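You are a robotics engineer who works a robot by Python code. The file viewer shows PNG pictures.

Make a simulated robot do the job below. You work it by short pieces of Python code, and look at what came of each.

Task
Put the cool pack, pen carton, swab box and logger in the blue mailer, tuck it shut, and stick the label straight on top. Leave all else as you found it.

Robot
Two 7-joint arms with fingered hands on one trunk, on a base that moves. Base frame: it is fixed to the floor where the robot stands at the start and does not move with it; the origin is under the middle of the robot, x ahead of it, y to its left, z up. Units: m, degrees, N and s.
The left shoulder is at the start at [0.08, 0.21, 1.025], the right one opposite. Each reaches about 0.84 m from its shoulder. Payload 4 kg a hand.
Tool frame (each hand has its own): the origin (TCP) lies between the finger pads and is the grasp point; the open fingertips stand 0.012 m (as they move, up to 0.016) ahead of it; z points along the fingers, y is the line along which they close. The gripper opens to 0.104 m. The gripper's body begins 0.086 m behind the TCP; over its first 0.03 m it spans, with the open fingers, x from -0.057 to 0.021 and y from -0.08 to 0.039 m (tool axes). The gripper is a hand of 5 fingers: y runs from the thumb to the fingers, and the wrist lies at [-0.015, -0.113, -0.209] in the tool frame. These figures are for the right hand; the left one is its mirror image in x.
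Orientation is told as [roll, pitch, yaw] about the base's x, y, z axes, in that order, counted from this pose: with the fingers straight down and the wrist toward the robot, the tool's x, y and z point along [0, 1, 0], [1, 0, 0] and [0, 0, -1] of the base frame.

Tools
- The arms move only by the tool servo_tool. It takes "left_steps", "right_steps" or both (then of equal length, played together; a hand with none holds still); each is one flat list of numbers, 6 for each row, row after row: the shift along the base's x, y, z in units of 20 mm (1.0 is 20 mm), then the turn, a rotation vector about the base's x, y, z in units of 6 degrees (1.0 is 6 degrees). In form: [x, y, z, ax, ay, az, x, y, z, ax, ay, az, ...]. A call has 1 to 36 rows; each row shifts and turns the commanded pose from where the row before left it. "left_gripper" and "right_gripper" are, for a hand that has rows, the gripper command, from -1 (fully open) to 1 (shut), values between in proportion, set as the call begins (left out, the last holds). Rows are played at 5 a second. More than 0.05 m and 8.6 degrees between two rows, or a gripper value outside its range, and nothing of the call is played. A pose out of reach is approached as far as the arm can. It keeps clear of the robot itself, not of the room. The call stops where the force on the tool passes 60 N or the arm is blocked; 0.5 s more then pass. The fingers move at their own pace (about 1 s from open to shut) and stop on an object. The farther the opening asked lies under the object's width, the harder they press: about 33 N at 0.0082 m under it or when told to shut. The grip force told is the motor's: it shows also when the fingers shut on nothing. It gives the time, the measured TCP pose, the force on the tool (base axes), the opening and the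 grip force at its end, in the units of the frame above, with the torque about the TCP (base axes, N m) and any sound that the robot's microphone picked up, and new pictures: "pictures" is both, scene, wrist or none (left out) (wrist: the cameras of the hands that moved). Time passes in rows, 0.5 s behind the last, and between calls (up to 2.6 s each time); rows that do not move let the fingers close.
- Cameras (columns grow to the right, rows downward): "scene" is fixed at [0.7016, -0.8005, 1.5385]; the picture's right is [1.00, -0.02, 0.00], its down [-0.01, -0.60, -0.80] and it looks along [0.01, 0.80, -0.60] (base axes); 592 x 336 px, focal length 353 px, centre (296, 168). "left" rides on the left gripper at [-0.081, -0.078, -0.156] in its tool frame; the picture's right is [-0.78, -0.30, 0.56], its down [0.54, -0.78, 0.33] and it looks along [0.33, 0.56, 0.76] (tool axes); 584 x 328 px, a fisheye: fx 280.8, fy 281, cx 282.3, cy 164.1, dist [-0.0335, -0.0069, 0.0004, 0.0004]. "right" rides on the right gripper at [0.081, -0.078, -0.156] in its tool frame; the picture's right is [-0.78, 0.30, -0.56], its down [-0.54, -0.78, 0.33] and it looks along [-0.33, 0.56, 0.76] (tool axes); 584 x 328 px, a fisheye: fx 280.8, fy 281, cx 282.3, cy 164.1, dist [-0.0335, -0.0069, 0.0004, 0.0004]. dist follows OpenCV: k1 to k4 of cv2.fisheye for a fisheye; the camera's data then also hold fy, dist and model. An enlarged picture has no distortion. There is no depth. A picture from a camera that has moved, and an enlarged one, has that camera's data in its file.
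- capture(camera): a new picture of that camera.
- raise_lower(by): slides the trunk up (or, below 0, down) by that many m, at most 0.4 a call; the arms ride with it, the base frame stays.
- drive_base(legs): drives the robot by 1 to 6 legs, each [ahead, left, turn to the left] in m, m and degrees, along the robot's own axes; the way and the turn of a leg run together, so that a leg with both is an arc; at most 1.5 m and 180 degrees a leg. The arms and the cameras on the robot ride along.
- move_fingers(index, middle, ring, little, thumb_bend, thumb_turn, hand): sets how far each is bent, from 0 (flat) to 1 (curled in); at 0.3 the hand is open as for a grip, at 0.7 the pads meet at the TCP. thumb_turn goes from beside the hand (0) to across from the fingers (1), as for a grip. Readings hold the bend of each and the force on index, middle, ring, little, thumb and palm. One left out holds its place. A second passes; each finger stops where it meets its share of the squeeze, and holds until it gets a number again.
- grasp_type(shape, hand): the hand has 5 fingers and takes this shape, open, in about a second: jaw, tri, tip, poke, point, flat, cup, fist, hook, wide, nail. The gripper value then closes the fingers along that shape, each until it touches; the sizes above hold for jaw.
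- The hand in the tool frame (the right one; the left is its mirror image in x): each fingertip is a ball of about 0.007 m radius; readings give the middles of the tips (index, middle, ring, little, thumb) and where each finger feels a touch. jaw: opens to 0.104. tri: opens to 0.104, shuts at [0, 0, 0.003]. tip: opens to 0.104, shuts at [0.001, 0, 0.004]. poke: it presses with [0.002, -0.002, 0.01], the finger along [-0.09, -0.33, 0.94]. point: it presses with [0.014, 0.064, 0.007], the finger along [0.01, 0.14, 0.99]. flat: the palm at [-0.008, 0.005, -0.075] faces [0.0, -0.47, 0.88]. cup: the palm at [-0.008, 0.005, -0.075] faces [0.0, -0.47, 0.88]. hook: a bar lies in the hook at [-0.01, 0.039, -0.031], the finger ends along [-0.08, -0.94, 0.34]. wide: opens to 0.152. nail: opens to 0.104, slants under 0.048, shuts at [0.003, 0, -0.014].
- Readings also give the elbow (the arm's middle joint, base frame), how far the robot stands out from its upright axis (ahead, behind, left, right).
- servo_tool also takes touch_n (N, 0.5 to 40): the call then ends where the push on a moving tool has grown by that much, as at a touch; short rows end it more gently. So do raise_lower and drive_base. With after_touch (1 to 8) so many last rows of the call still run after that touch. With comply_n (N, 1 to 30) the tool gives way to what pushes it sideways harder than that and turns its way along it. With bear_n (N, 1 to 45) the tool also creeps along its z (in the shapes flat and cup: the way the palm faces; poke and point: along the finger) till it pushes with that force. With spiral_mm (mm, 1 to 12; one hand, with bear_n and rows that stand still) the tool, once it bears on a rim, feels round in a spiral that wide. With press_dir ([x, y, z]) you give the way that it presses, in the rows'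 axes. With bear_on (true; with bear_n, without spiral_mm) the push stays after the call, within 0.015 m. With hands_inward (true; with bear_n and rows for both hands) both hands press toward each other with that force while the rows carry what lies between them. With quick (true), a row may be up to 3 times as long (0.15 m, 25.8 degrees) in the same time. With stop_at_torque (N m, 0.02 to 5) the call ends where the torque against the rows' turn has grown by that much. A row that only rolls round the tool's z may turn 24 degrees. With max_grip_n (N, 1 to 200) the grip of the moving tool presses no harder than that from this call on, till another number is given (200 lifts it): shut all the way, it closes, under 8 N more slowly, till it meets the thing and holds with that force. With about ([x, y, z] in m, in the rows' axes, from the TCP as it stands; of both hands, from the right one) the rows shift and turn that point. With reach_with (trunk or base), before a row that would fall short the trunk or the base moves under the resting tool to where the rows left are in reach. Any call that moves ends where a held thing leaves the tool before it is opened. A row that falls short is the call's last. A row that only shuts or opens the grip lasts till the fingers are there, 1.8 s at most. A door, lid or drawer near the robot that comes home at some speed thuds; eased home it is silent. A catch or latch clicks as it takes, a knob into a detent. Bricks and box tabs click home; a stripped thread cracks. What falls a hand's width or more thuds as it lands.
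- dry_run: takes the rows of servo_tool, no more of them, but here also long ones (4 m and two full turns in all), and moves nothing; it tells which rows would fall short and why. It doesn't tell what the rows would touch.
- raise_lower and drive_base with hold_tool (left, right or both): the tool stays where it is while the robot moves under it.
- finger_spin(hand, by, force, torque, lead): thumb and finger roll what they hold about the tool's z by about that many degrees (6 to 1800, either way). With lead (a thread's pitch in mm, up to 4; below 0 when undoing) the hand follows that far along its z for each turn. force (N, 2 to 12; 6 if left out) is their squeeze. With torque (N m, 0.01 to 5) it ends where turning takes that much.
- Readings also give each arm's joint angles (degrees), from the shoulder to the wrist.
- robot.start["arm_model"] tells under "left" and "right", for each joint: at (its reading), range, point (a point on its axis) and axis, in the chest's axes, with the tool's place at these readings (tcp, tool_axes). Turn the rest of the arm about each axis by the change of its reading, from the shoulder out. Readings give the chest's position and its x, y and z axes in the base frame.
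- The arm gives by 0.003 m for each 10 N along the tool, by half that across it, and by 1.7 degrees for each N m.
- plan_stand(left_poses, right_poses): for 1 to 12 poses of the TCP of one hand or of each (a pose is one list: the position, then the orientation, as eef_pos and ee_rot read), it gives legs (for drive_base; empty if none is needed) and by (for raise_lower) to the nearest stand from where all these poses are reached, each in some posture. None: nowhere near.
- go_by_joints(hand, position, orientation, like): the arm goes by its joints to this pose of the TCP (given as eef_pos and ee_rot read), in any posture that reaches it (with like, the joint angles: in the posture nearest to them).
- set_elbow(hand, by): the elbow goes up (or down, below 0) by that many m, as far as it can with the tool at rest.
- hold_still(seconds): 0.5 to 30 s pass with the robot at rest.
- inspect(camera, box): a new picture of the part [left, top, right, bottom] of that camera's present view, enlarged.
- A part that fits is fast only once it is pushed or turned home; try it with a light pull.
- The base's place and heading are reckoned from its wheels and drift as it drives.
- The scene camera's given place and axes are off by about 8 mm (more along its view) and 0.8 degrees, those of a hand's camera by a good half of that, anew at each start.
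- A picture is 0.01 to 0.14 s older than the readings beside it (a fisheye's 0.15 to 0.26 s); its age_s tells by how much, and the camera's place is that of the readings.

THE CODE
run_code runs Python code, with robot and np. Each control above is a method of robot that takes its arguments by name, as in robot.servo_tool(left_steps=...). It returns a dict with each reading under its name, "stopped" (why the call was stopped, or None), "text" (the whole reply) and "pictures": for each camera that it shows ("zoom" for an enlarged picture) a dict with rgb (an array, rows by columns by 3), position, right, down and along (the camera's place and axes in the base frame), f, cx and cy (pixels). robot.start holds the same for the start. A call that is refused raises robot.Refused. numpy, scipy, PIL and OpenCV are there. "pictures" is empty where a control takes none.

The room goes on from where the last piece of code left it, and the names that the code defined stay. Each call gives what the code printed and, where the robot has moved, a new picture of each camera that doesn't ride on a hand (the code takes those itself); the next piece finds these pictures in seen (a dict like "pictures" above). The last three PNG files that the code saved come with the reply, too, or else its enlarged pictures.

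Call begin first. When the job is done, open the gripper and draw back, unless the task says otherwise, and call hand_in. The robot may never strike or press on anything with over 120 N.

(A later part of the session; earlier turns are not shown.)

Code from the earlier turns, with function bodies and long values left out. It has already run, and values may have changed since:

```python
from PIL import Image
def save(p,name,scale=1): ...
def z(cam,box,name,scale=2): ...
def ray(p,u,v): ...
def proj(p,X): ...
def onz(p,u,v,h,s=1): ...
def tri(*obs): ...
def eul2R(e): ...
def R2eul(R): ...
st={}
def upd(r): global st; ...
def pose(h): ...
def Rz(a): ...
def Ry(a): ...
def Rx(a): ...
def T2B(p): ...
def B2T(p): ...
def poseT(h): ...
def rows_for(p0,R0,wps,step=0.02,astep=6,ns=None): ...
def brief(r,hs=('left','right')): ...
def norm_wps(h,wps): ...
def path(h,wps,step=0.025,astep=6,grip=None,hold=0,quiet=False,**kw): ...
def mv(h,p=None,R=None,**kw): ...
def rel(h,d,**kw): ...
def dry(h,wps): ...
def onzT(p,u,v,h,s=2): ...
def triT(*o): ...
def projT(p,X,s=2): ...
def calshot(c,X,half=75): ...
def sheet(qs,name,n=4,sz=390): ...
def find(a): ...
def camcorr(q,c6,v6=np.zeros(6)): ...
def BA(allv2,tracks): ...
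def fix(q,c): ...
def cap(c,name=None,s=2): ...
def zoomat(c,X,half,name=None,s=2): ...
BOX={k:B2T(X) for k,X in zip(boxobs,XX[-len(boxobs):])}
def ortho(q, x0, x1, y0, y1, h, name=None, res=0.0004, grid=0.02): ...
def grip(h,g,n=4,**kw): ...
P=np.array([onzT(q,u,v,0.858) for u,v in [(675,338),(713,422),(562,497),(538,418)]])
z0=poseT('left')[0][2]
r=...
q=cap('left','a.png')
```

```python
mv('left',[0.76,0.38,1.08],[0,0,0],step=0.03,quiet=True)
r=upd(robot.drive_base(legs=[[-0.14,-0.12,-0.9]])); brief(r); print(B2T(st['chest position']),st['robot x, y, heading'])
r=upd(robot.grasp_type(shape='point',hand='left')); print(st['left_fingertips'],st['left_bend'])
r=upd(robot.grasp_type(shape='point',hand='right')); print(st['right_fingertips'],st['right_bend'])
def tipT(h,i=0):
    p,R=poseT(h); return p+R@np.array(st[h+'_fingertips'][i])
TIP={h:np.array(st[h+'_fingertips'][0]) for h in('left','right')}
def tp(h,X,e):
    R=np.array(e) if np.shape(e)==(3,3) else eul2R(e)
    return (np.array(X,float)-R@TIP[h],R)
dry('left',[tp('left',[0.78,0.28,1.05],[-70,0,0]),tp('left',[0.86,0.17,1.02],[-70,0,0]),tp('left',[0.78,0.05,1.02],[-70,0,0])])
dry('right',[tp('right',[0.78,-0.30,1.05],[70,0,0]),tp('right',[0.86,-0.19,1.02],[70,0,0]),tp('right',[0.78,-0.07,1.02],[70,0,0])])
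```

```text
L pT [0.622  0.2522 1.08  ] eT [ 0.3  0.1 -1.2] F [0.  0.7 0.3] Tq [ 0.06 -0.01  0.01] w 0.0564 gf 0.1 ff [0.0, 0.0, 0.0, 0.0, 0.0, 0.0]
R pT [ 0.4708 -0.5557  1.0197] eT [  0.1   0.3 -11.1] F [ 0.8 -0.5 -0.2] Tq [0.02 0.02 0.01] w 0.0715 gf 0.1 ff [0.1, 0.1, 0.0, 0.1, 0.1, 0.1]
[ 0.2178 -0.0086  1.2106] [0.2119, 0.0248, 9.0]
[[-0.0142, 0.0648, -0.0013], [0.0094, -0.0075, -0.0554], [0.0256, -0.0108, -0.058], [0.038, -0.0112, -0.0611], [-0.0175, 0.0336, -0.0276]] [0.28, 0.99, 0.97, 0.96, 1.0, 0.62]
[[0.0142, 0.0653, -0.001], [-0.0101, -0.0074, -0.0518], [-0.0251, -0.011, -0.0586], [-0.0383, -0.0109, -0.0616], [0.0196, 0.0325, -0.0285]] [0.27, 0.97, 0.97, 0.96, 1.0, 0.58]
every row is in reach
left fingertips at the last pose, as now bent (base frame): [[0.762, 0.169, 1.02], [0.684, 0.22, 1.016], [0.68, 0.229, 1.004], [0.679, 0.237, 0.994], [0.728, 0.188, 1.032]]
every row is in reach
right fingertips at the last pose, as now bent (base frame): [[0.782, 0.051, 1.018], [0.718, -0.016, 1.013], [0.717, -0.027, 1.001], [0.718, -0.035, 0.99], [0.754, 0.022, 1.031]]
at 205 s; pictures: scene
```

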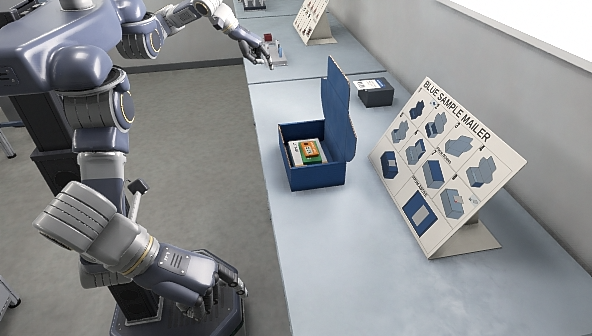

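```python
mv('right',[0.62,-0.40,1.05],[70,0,0],step=0.03,astep=8)
ims=[]
for tb,tt in [(1,0.6),(1,0.0),(0.5,0.0),(0.0,0.0)]:
    r=upd(robot.move_fingers(thumb_bend=tb,thumb_turn=tt,hand='right')); print(tb,tt,st['right_fingertips'],st['right_bend'])
    ims.append(zoomat('scene',poseT('right')[0]+[0,-0.03,0.03],55)['rgb'])
Image.fromarray(np.vstack([np.hstack(ims[:2]),np.hstack(ims[2:])])).save('a.png')
```

```text
R pT [ 0.6187 -0.3996  1.0496] eT [70.2 -0.1 -0.1] F [-0.5 -0.  -0.5] Tq [-0.02  0.   -0.05] w 0.0002 gf 0.0 ff [0.1, 0.1, 0.0, 0.0, 0.1, 0.0]
  >> right joints allow a turn about the tool's z of: [130.0, -60.0]
1 0.6 [[0.0143, 0.0621, -0.0002], [-0.0097, -0.0068, -0.0569], [-0.0249, -0.0109, -0.0613], [-0.0375, -0.0096, -0.0669], [0.0185, 0.0353, -0.0346]] [0.29, 1.0, 1.0, 1.0, 1.0, 0.85]
1 0.0 [[0.0143, 0.0621, -0.0002], [-0.0097, -0.0068, -0.0569], [-0.0249, -0.0109, -0.0613], [-0.0375, -0.0096, -0.0669], [0.0189, 0.0348, -0.0366]] [0.29, 1.0, 1.0, 1.0, 1.0, 0.85]
0.5 0.0 [[0.0143, 0.0621, -0.0002], [-0.0097, -0.0068, -0.0569], [-0.0249, -0.0109, -0.0613], [-0.0375, -0.0096, -0.0669], [0.03, 0.0012, -0.0074]] [0.29, 1.0, 1.0, 1.0, 0.76, 0.79]
0.0 0.0 [[0.0143, 0.0621, -0.0002], [-0.0097, -0.0068, -0.0569], [-0.0249, -0.0109, -0.0613], [-0.0375, -0.0096, -0.0669], [0.0414, -0.0494, -0.0021]] [0.29, 1.0, 1.0, 1.0, 0.34, 0.73]
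at 213 s; pictures: scene, a.png
```

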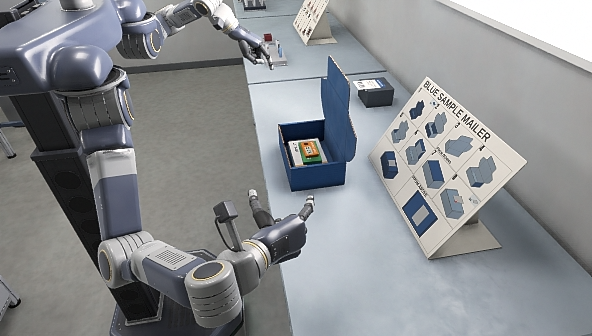

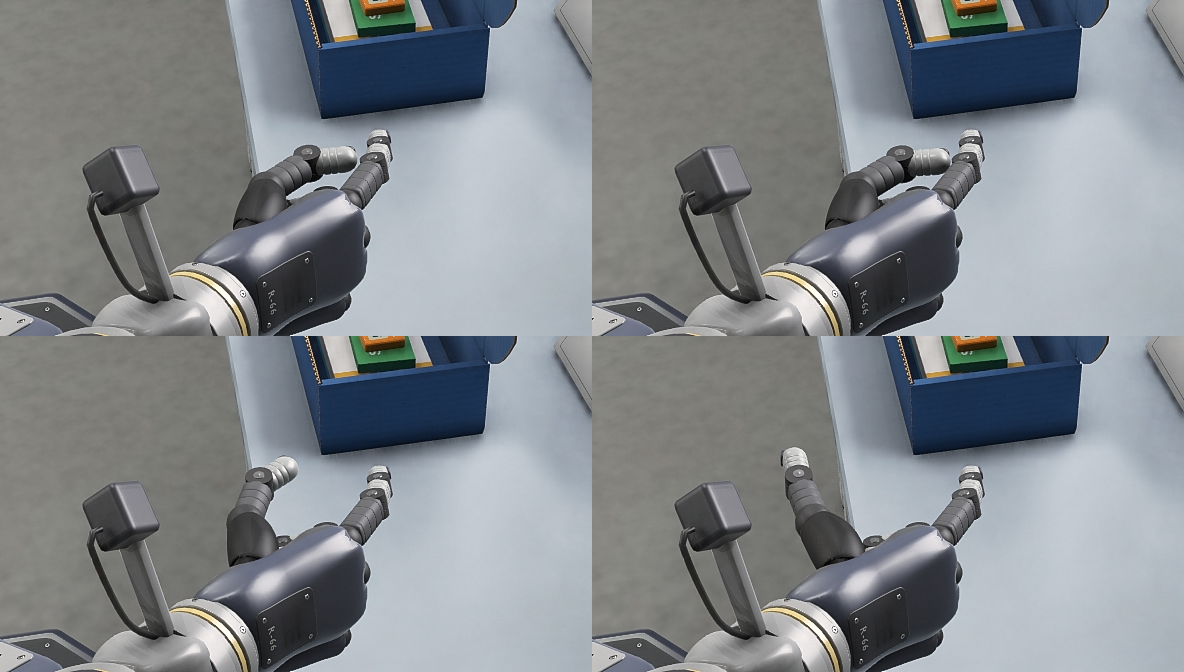

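```python
for i in range(2):
    r=upd(robot.move_fingers(thumb_bend=0,thumb_turn=0,hand='right')); print(st['right_fingertips'],st['right_bend'])
for i in range(3):
    r=upd(robot.move_fingers(thumb_bend=0,thumb_turn=0,hand='left')); print(st['left_fingertips'],st['left_bend'])
mv('left',[0.66,0.36,1.05],[-70,0,0],step=0.03,astep=8,hold=2)
zoomat('scene',poseT('right')[0]+[0,-0.03,0.03],55,'a.png');cap('left','b.png');cap('right','c.png');
```

```text
[[0.0143, 0.0621, -0.0002], [-0.0097, -0.0068, -0.0569], [-0.0249, -0.0109, -0.0613], [-0.0375, -0.0096, -0.0669], [0.0582, -0.076, -0.0217]] [0.29, 1.0, 1.0, 1.0, 0.04, 0.6]
[[0.0143, 0.0621, -0.0002], [-0.0097, -0.0068, -0.0569], [-0.0249, -0.0109, -0.0613], [-0.0375, -0.0096, -0.0669], [0.0703, -0.0737, -0.0314]] [0.29, 1.0, 1.0, 1.0, 0.02, 0.49]
[[-0.0144, 0.0618, -0.0002], [0.0099, -0.0069, -0.0568], [0.025, -0.0105, -0.0621], [0.0371, -0.0101, -0.0666], [-0.0352, -0.0407, 0.0023]] [0.29, 1.0, 1.0, 1.0, 0.36, 0.78]
[[-0.0144, 0.0618, -0.0002], [0.0099, -0.0069, -0.0568], [0.025, -0.0105, -0.0621], [0.0371, -0.0101, -0.0666], [-0.0475, -0.073, -0.0141]] [0.29, 1.0, 1.0, 1.0, 0.17, 0.66]
[[-0.0144, 0.0618, -0.0002], [0.0099, -0.0069, -0.0568], [0.025, -0.0105, -0.0621], [0.0371, -0.0101, -0.0666], [-0.0658, -0.0747, -0.0261]] [0.29, 1.0, 1.0, 1.0, 0.04, 0.55]
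L pT [0.6591 0.3607 1.0493] eT [-70.1   0.1  -0.1] F [-0.6 -0.8 -0.6] Tq [ 0.02 -0.   -0.03] w 0.1407 gf 0.1 ff [0.1, 0.0, 0.0, 0.0, 0.0, 0.0]
  >> left joints allow a turn about the tool's z of: [70.0, -130.0]
at 223 s; pictures: scene, a.png, b.png, c.png
```

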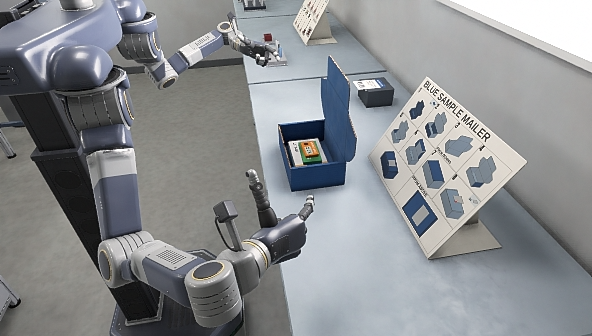

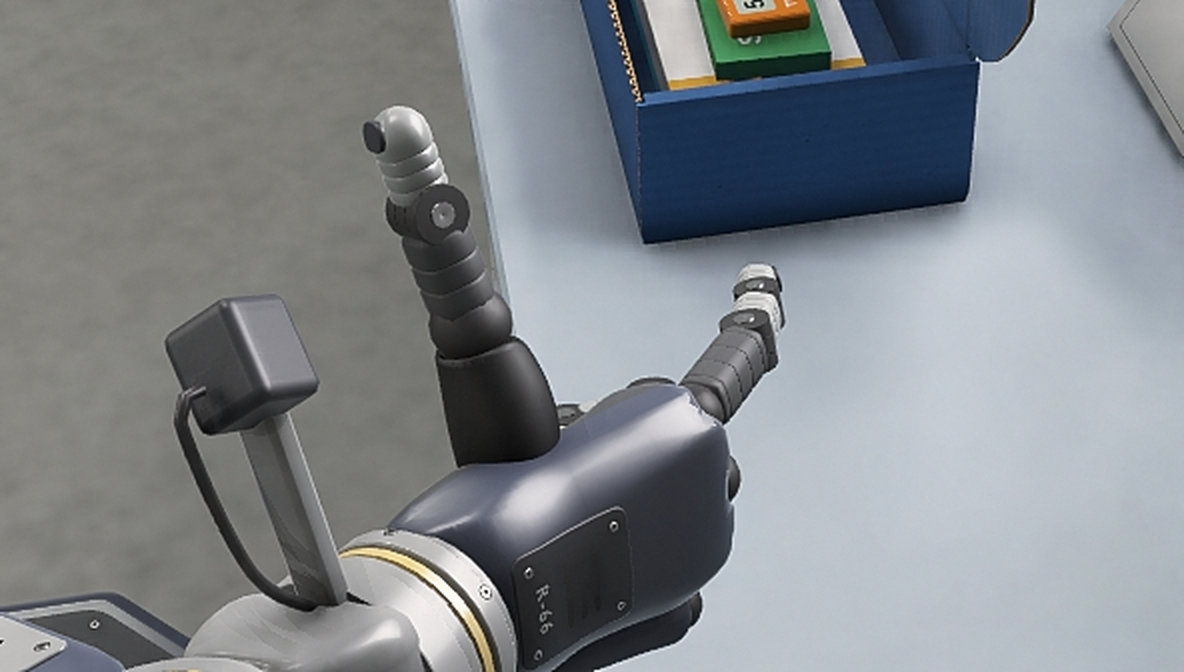

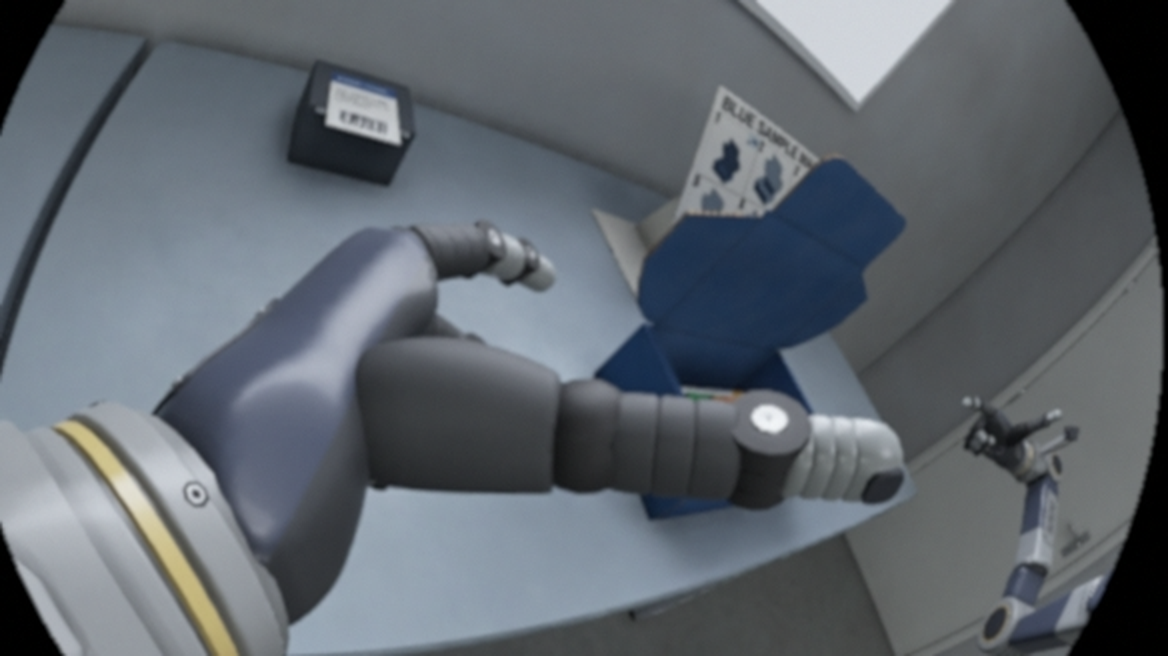

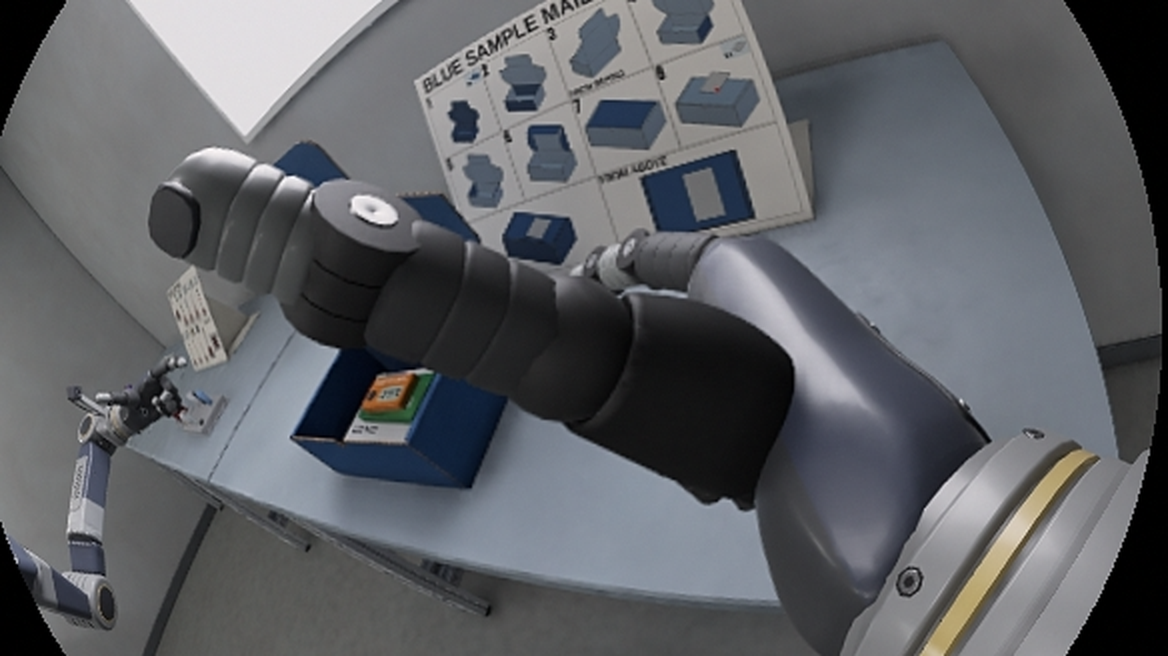

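```python
def setfing(h,n=6,**kw):
    for i in range(n):
        b0=np.array(st[h+'_bend']); r=upd(robot.move_fingers(hand=h,**kw))
        if np.abs(np.array(st[h+'_bend'])-b0).max()<0.025: break
    print(h,st[h+'_fingertips'],st[h+'_bend']); TIP[h]=np.array(st[h+'_fingertips'][0])
setfing('right',thumb_bend=0,thumb_turn=1);setfing('left',thumb_bend=0,thumb_turn=1)
mv('right',[0.70,-0.33,1.06],[70,0,0],hold=2);mv('left',[0.70,0.31,1.06],[-70,0,0],hold=2)
qL2=zoomat('left',[0.79,0.0,0.98],80,'a.png');qR2=zoomat('right',[0.79,0.0,0.98],80,'b.png');qS2=zoomat('scene',[0.8,-0.05,1.02],85,'c.png')
```

```text
right [[0.0143, 0.0621, -0.0002], [-0.0097, -0.0068, -0.0569], [-0.0249, -0.0109, -0.0613], [-0.0375, -0.0096, -0.0669], [0.0028, -0.0745, -0.0051]] [0.29, 1.0, 1.0, 1.0, 0.1, 0.95]
left [[-0.0144, 0.0618, -0.0002], [0.0099, -0.0069, -0.0568], [0.025, -0.0105, -0.0621], [0.0371, -0.0101, -0.0666], [-0.0023, -0.0782, -0.0081]] [0.29, 1.0, 1.0, 1.0, 0.0, 0.95]
R pT [ 0.7009 -0.3309  1.0607] eT [70.   0.1  0. ] F [-0.   0.4 -0.1] Tq [ 0.    0.   -0.04] w 0.1248 gf 0.1 ff [0.0, 0.0, 0.0, 0.0, 0.0, 0.0]
  >> right joints allow a turn about the tool's z of: [130.0, -80.0]
L pT [0.6993 0.3099 1.0593] eT [-70.    0.1  -0.1] F [-0.1 -0.1  1.1] Tq [ 0.01 -0.01  0.  ] w 0.1269 gf 0.0 ff [0.1, 0.0, 0.1, 0.0, 0.1, 0.1]
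  >> left joints allow a turn about the tool's z of: [80.0, -130.0]
at 239 s; pictures: scene, a.png, b.png, c.png
```

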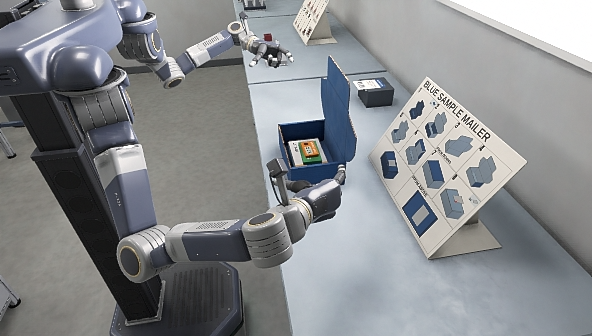

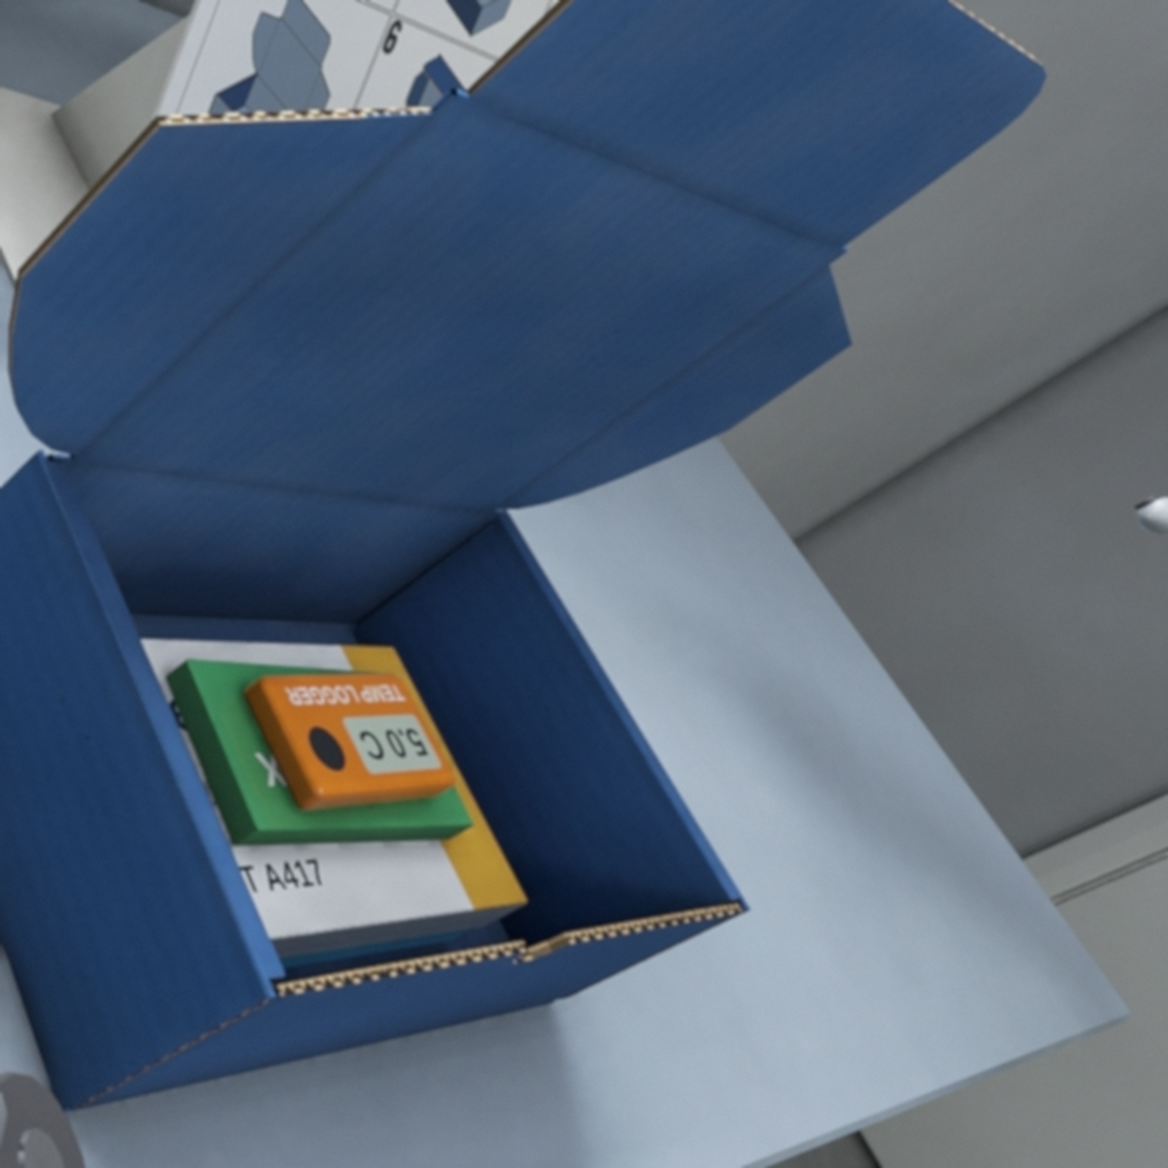

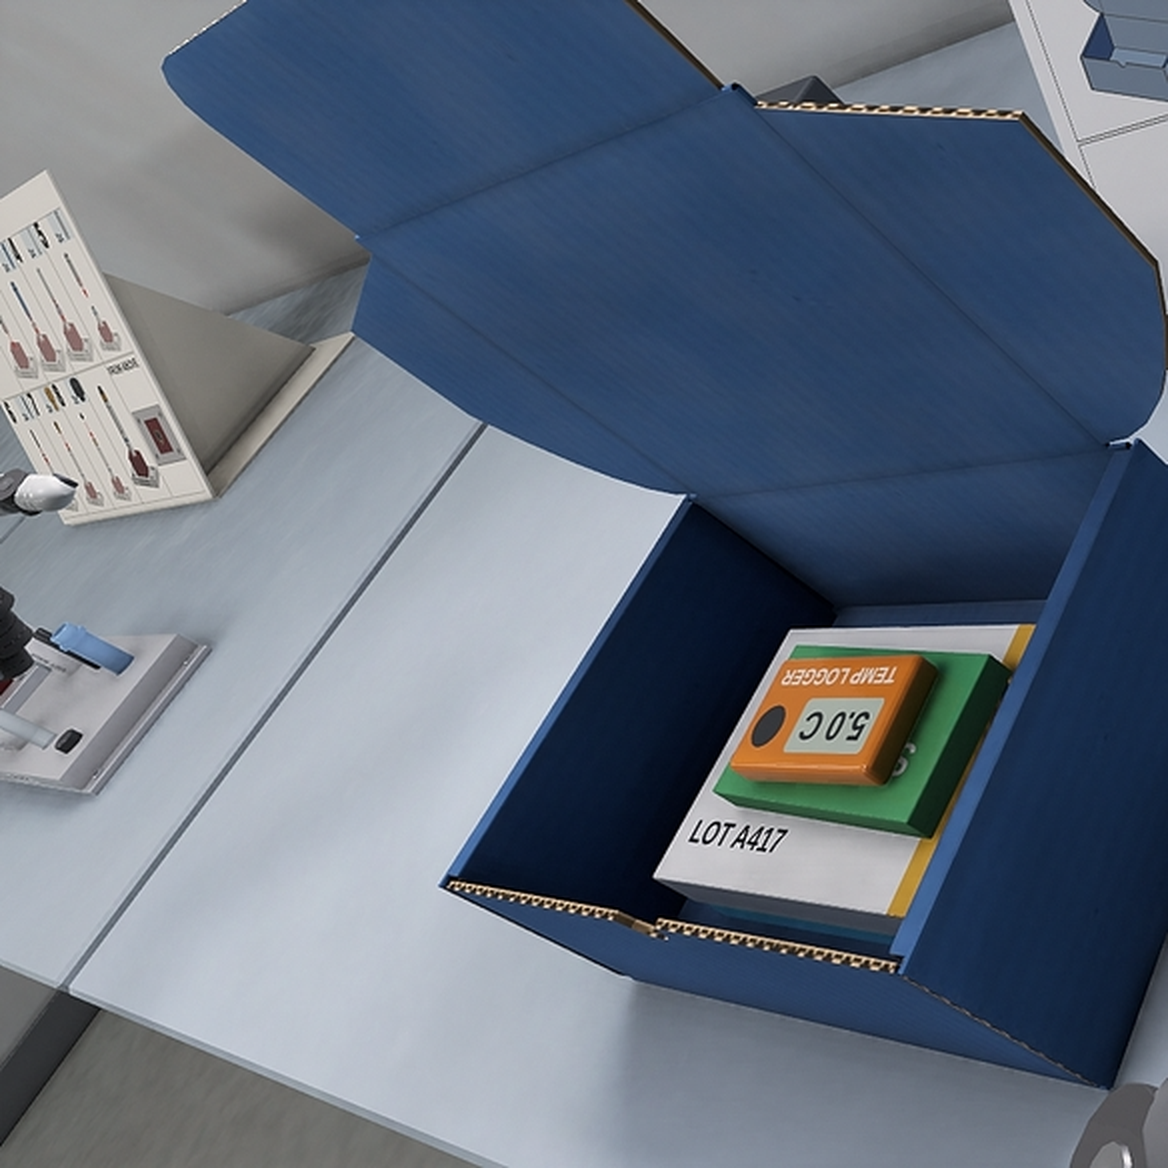

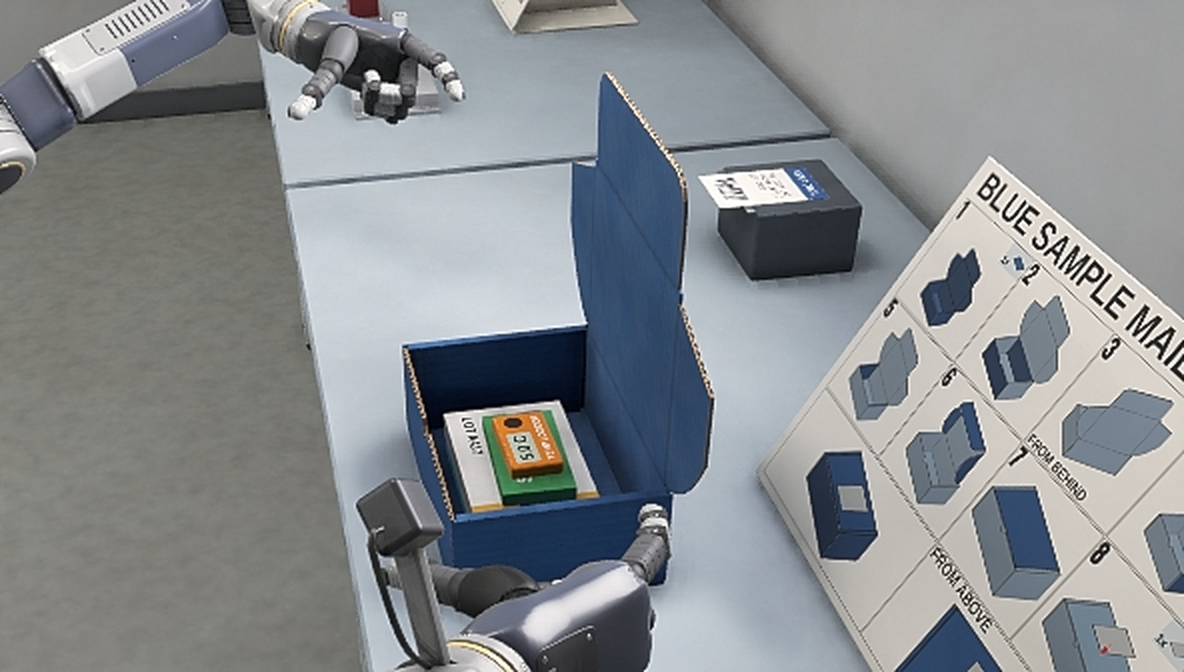

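```python
obs2={
'FLtop':[(272,998),(440,887),(402,346)],
'FRtop':[(749,909),(903,976),(453,522)],
'FLbot':[(68,1108),(628,977),None],
'FRbot':[(562,1000),(1112,1087),None],
'BLtop':[(44,452),(688,496),(586,325)],
'BRtop':[(505,511),(1139,439),(672,493)],
'lidTL':[(457,93),(355,237),None],
'lidTR':[(847,248),(729,88),(681,294)],
'earLtip':[(160,124),(352,331),(573,163)],
'earLtip2':[(21,280),(474,416),None],
'earRtip2':[(731,430),(1157,268),(707,467)],
'earRtip':[(851,344),(1020,118),(711,397)],
'logbtn':[(328,749),(769,727),(513,422)],
}
for k,v in obs2.items():
    X,e=triT((qL2,*v[0],2),(qR2,*v[1],2))
    print(k,X,e, (X-BOX[k]) if k in BOX else '', (projT(qS2,X)[0]-v[2]) if v[2] else '')
print('left tip',tipT('left'),projT(qR2,tipT('left')),projT(qS2,tipT('left')),'thumb',projT(qS2,tipT('left',4)),'right tip',projT(qL2,tipT('right')),projT(qS2,tipT('right')))
```

```text
FLtop [0.6808 0.1188 0.9352] [0.0001 0.0001] [-0.0007  0.0052  0.0005] [-0.6964 -4.2599]
FRtop [ 0.6826 -0.1274  0.9339] [0.0002 0.0002] [0.0011 0.0048 0.0003] [ 1.1481 -4.2754]
FLbot [0.6816 0.1179 0.8547] [0.0004 0.0004] [0.0006 0.0043 0.0019] 
FRbot [ 0.6832 -0.13    0.8531] [0.0001 0.0001] [0.0015 0.0032 0.0002] 
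BLtop [0.8399 0.1177 0.9352] [0.0006 0.0006] [0.     0.0036 0.0024] [ 0.0288 -3.0099]
BRtop [ 0.8425 -0.1274  0.9338] [0.0011 0.0011] [0.0029 0.0039 0.0007] [ 1.7102 -3.3019]
lidTL [0.839  0.1061 1.0887] [0.0017 0.0017] [-0.0011  0.005   0.0011] 
lidTR [ 0.8404 -0.1148  1.0885] [0.0013 0.0013] [-0.0001  0.004   0.0009] [ 0.239  -4.9702]
earLtip [0.8379 0.1796 1.0552] [0.0011 0.0011] [-0.0015  0.0036  0.0018] [-3.1788 -2.9425]
earLtip2 [0.8379 0.1791 1.001 ] [0.0011 0.0011] [-0.0006  0.003   0.001 ] 
earRtip2 [ 0.8404 -0.19    1.0013] [0.0012 0.0012] [0.0005 0.0038 0.001 ] [-0.7845 -4.4887]
earRtip [ 0.8409 -0.1893  1.0545] [0.0016 0.0016] [ 0.0016  0.0025 -0.0004] [ 2.5598 -4.3855]
logbtn [0.7552 0.0193 0.9117] [0.0003 0.0003]  [-0.4909 -2.9856]
left tip [0.7611 0.3051 1.0728] [[ 53.1581 497.6037]] [[452.8881  93.5011]] thumb [[295.5064 111.4913]] right tip [[1177.3386  514.9449]] [[658.3869 512.4713]]
at 239 s; pictures: none, as the robot has not moved
```

```python
HX=0.840;HZ=0.936;YL=0.103;YR=-0.112
def eartip(h,a,r=0.06,zz=1.025):
    a=np.radians(a)
    return np.array([HX-r*np.sin(a),(YL+r*np.cos(a)) if h=='left' else (YR-r*np.cos(a)),zz])
eR=[70,0,0];eL=[-70,0,0]
path('right',[tp('right',[0.86,-0.25,1.04],eR),tp('right',eartip('right',-18),eR)],step=0.015,hold=2)
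zoomat('right',[0.82,-0.12,1.0],80,'a.png')
for a in [10,35]:
    a0=-18 if a==10 else 10
    r=path('right',[tp('right',eartip('right',x),eR) for x in np.linspace(a0,a,6)[1:]],hold=3)
zoomat('right',[0.82,-0.12,1.0],80,'b.png');zoomat('scene',[0.8,-0.05,1.02],75,'c.png');
```

```text
R pT [ 0.799  -0.1754  1.0094] eT [70.   0.1 -0.2] F [ 0.2  1.  -0.6] Tq [-0.   -0.02  0.05] w 0.1255 gf 0.0 ff [0.0, 0.0, 0.0, 0.0, 0.1, 0.0]
  >> right joints allow a turn about the tool's z of: [130.0, -90.0]
R pT [ 0.7669 -0.1744  1.0099] eT [69.9 -0.4  0.2] F [ 0.9 -0.9 -0.6] Tq [-0.02 -0.04 -0.02] w 0.1263 gf 0.9 ff [1.0, 0.0, 0.0, 0.0, 0.0, 0.0]
  >> right joints allow a turn about the tool's z of: [140.0, -100.0]
R pT [ 0.7425 -0.1665  1.0135] eT [70.   0.1  0.3] F [ 0.9 -0.9  0.5] Tq [ 0.03 -0.    0.01] w 0.1263 gf 0.8 ff [0.9, 0.0, 0.0, 0.0, 0.0, 0.0]
  >> right joints allow a turn about the tool's z of: [150.0, -110.0]
at 246 s; pictures: scene, a.png, b.png, c.png
```

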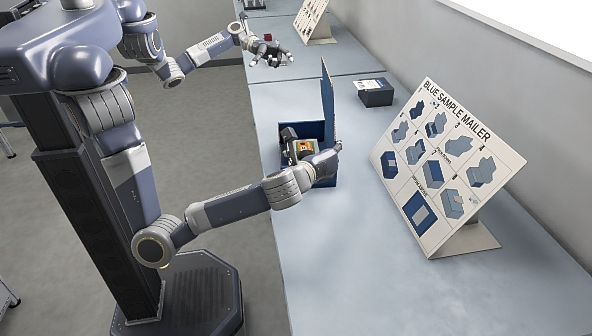

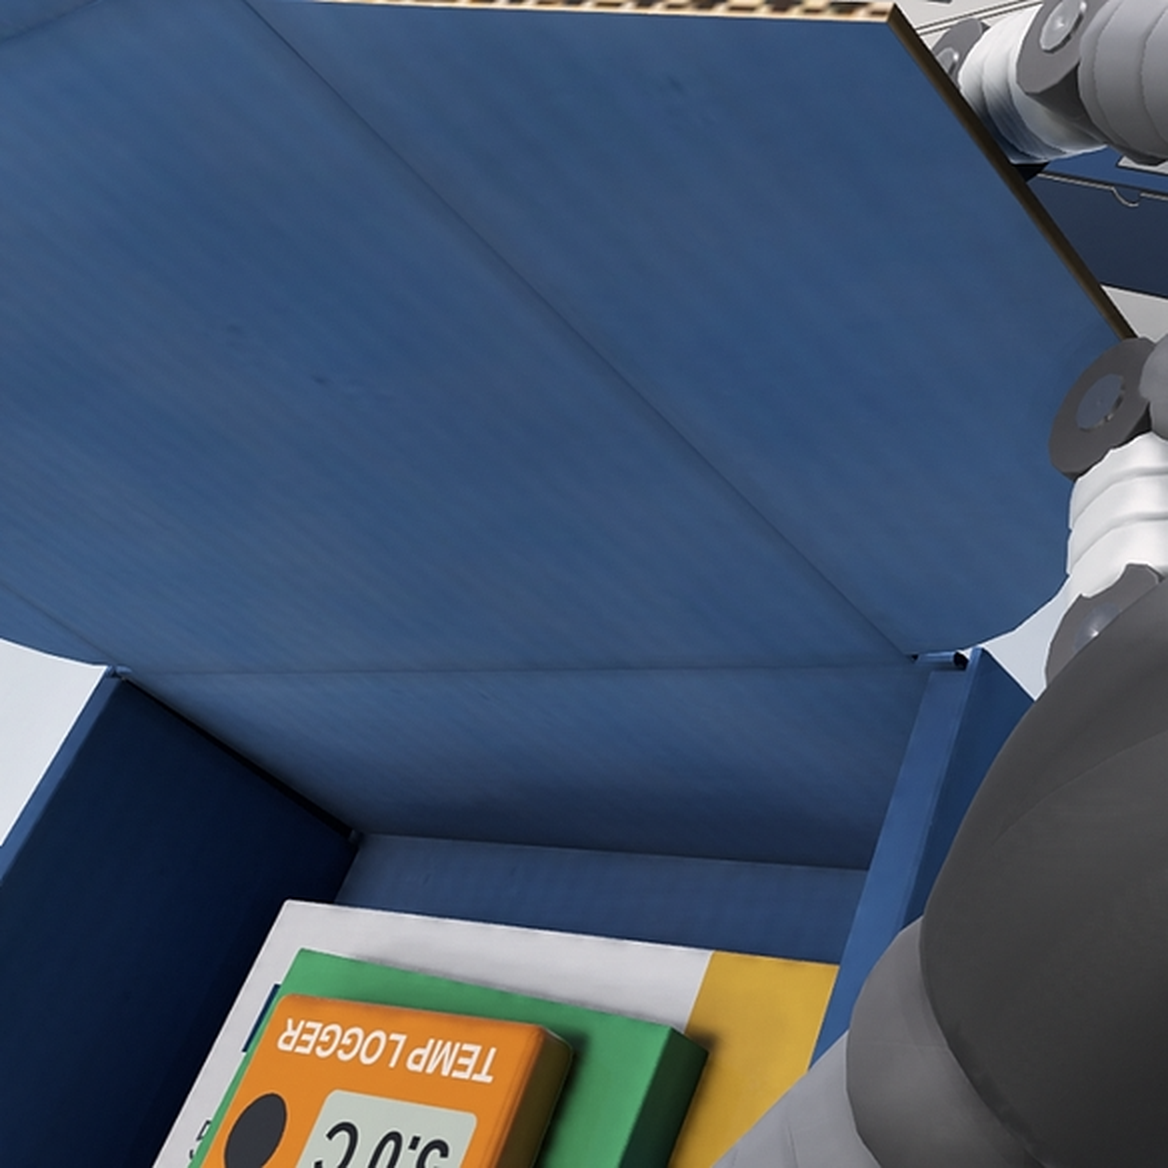

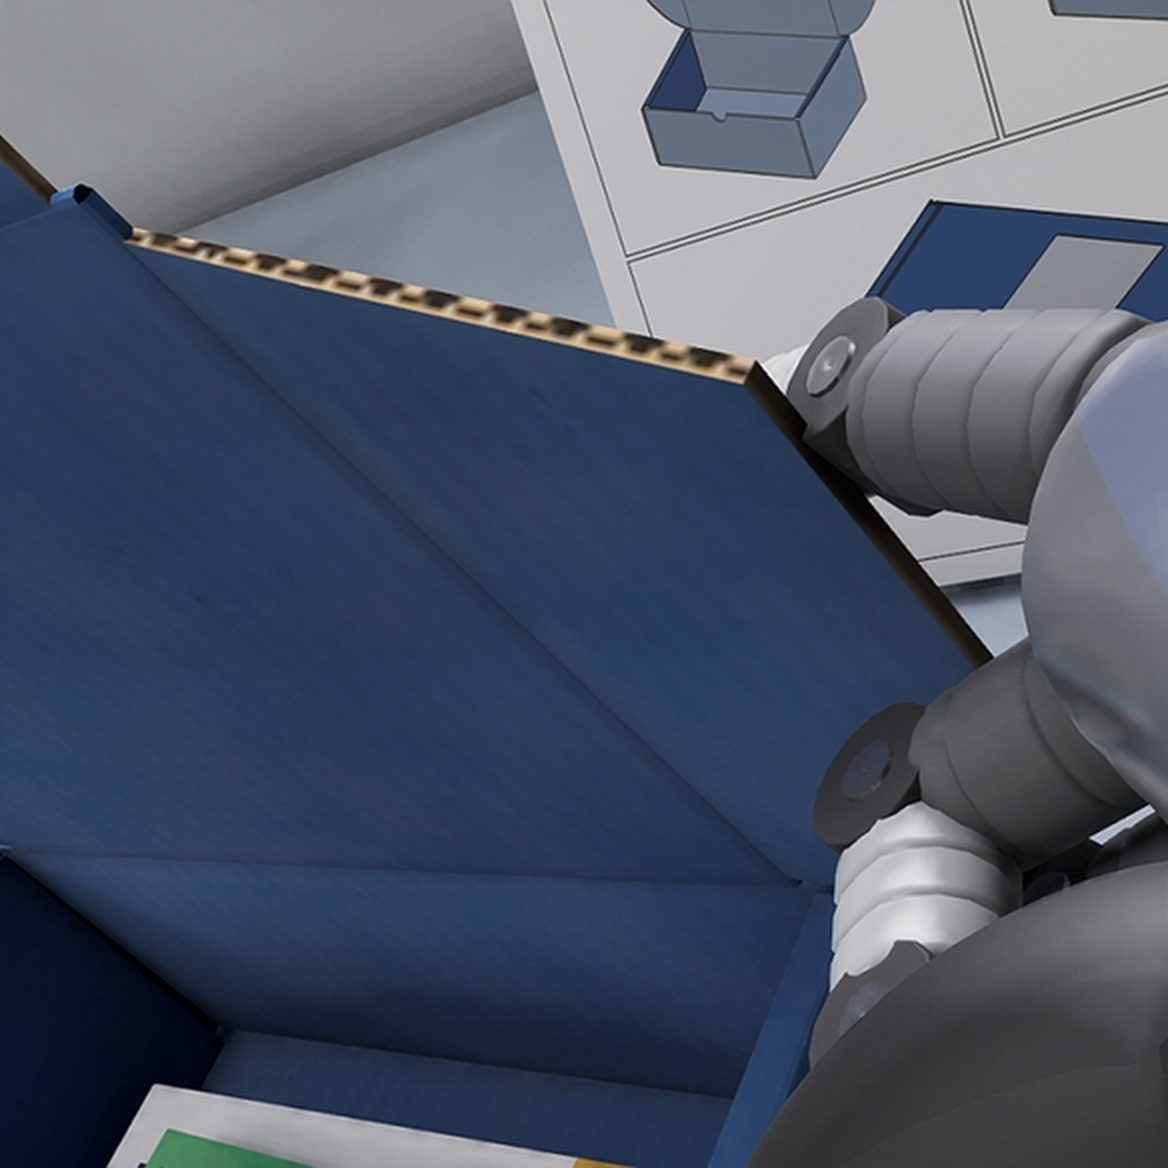

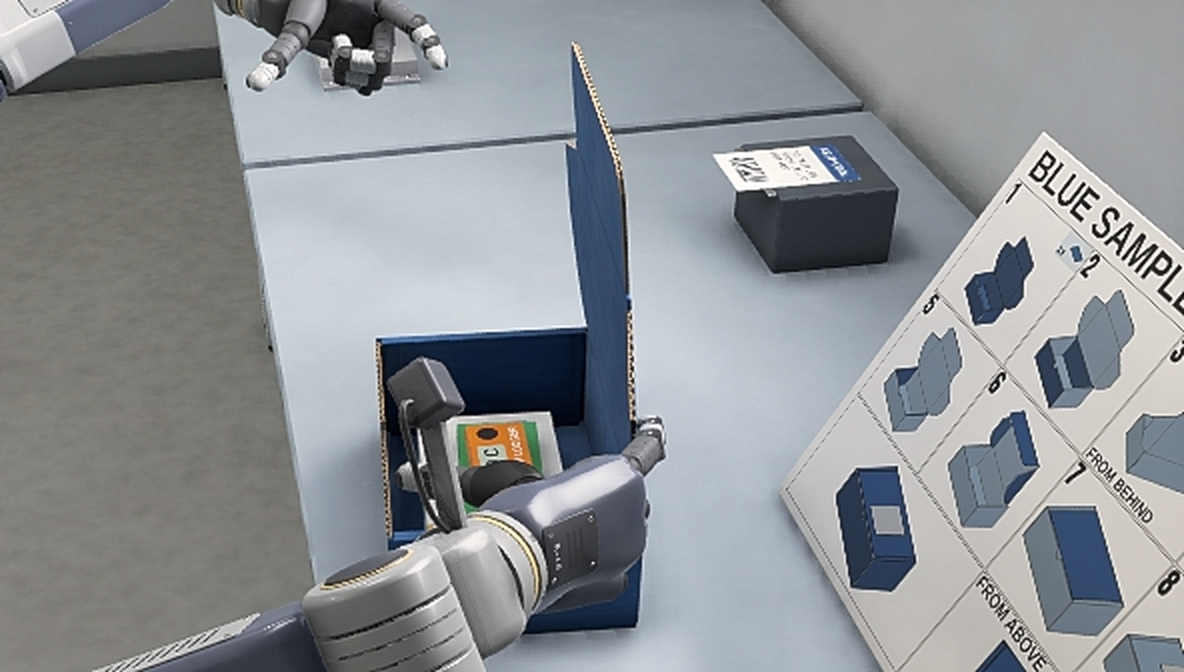

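```python
path('right',[tp('right',[0.83,-0.175,1.025],eR),tp('right',[0.84,-0.25,1.04],eR),([0.70,-0.33,1.06],eR)],step=0.015,hold=2)
qL3=zoomat('left',[0.77,0.0,0.99],90,'a.png');qR3=zoomat('right',[0.77,0.0,0.99],90,'b.png');qS3=zoomat('scene',[0.8,-0.05,1.02],85,'c.png')
```

```text
R pT [ 0.7003 -0.3298  1.0578] eT [70.1  0.3 -0.2] F [-0.9 -0.5  0. ] Tq [0.   0.01 0.02] w 0.1255 gf 0.1 ff [0.1, 0.0, 0.0, 0.0, 0.0, 0.0]
  >> right joints allow a turn about the tool's z of: [130.0, -80.0]
at 250 s; pictures: scene, a.png, b.png, c.png
```

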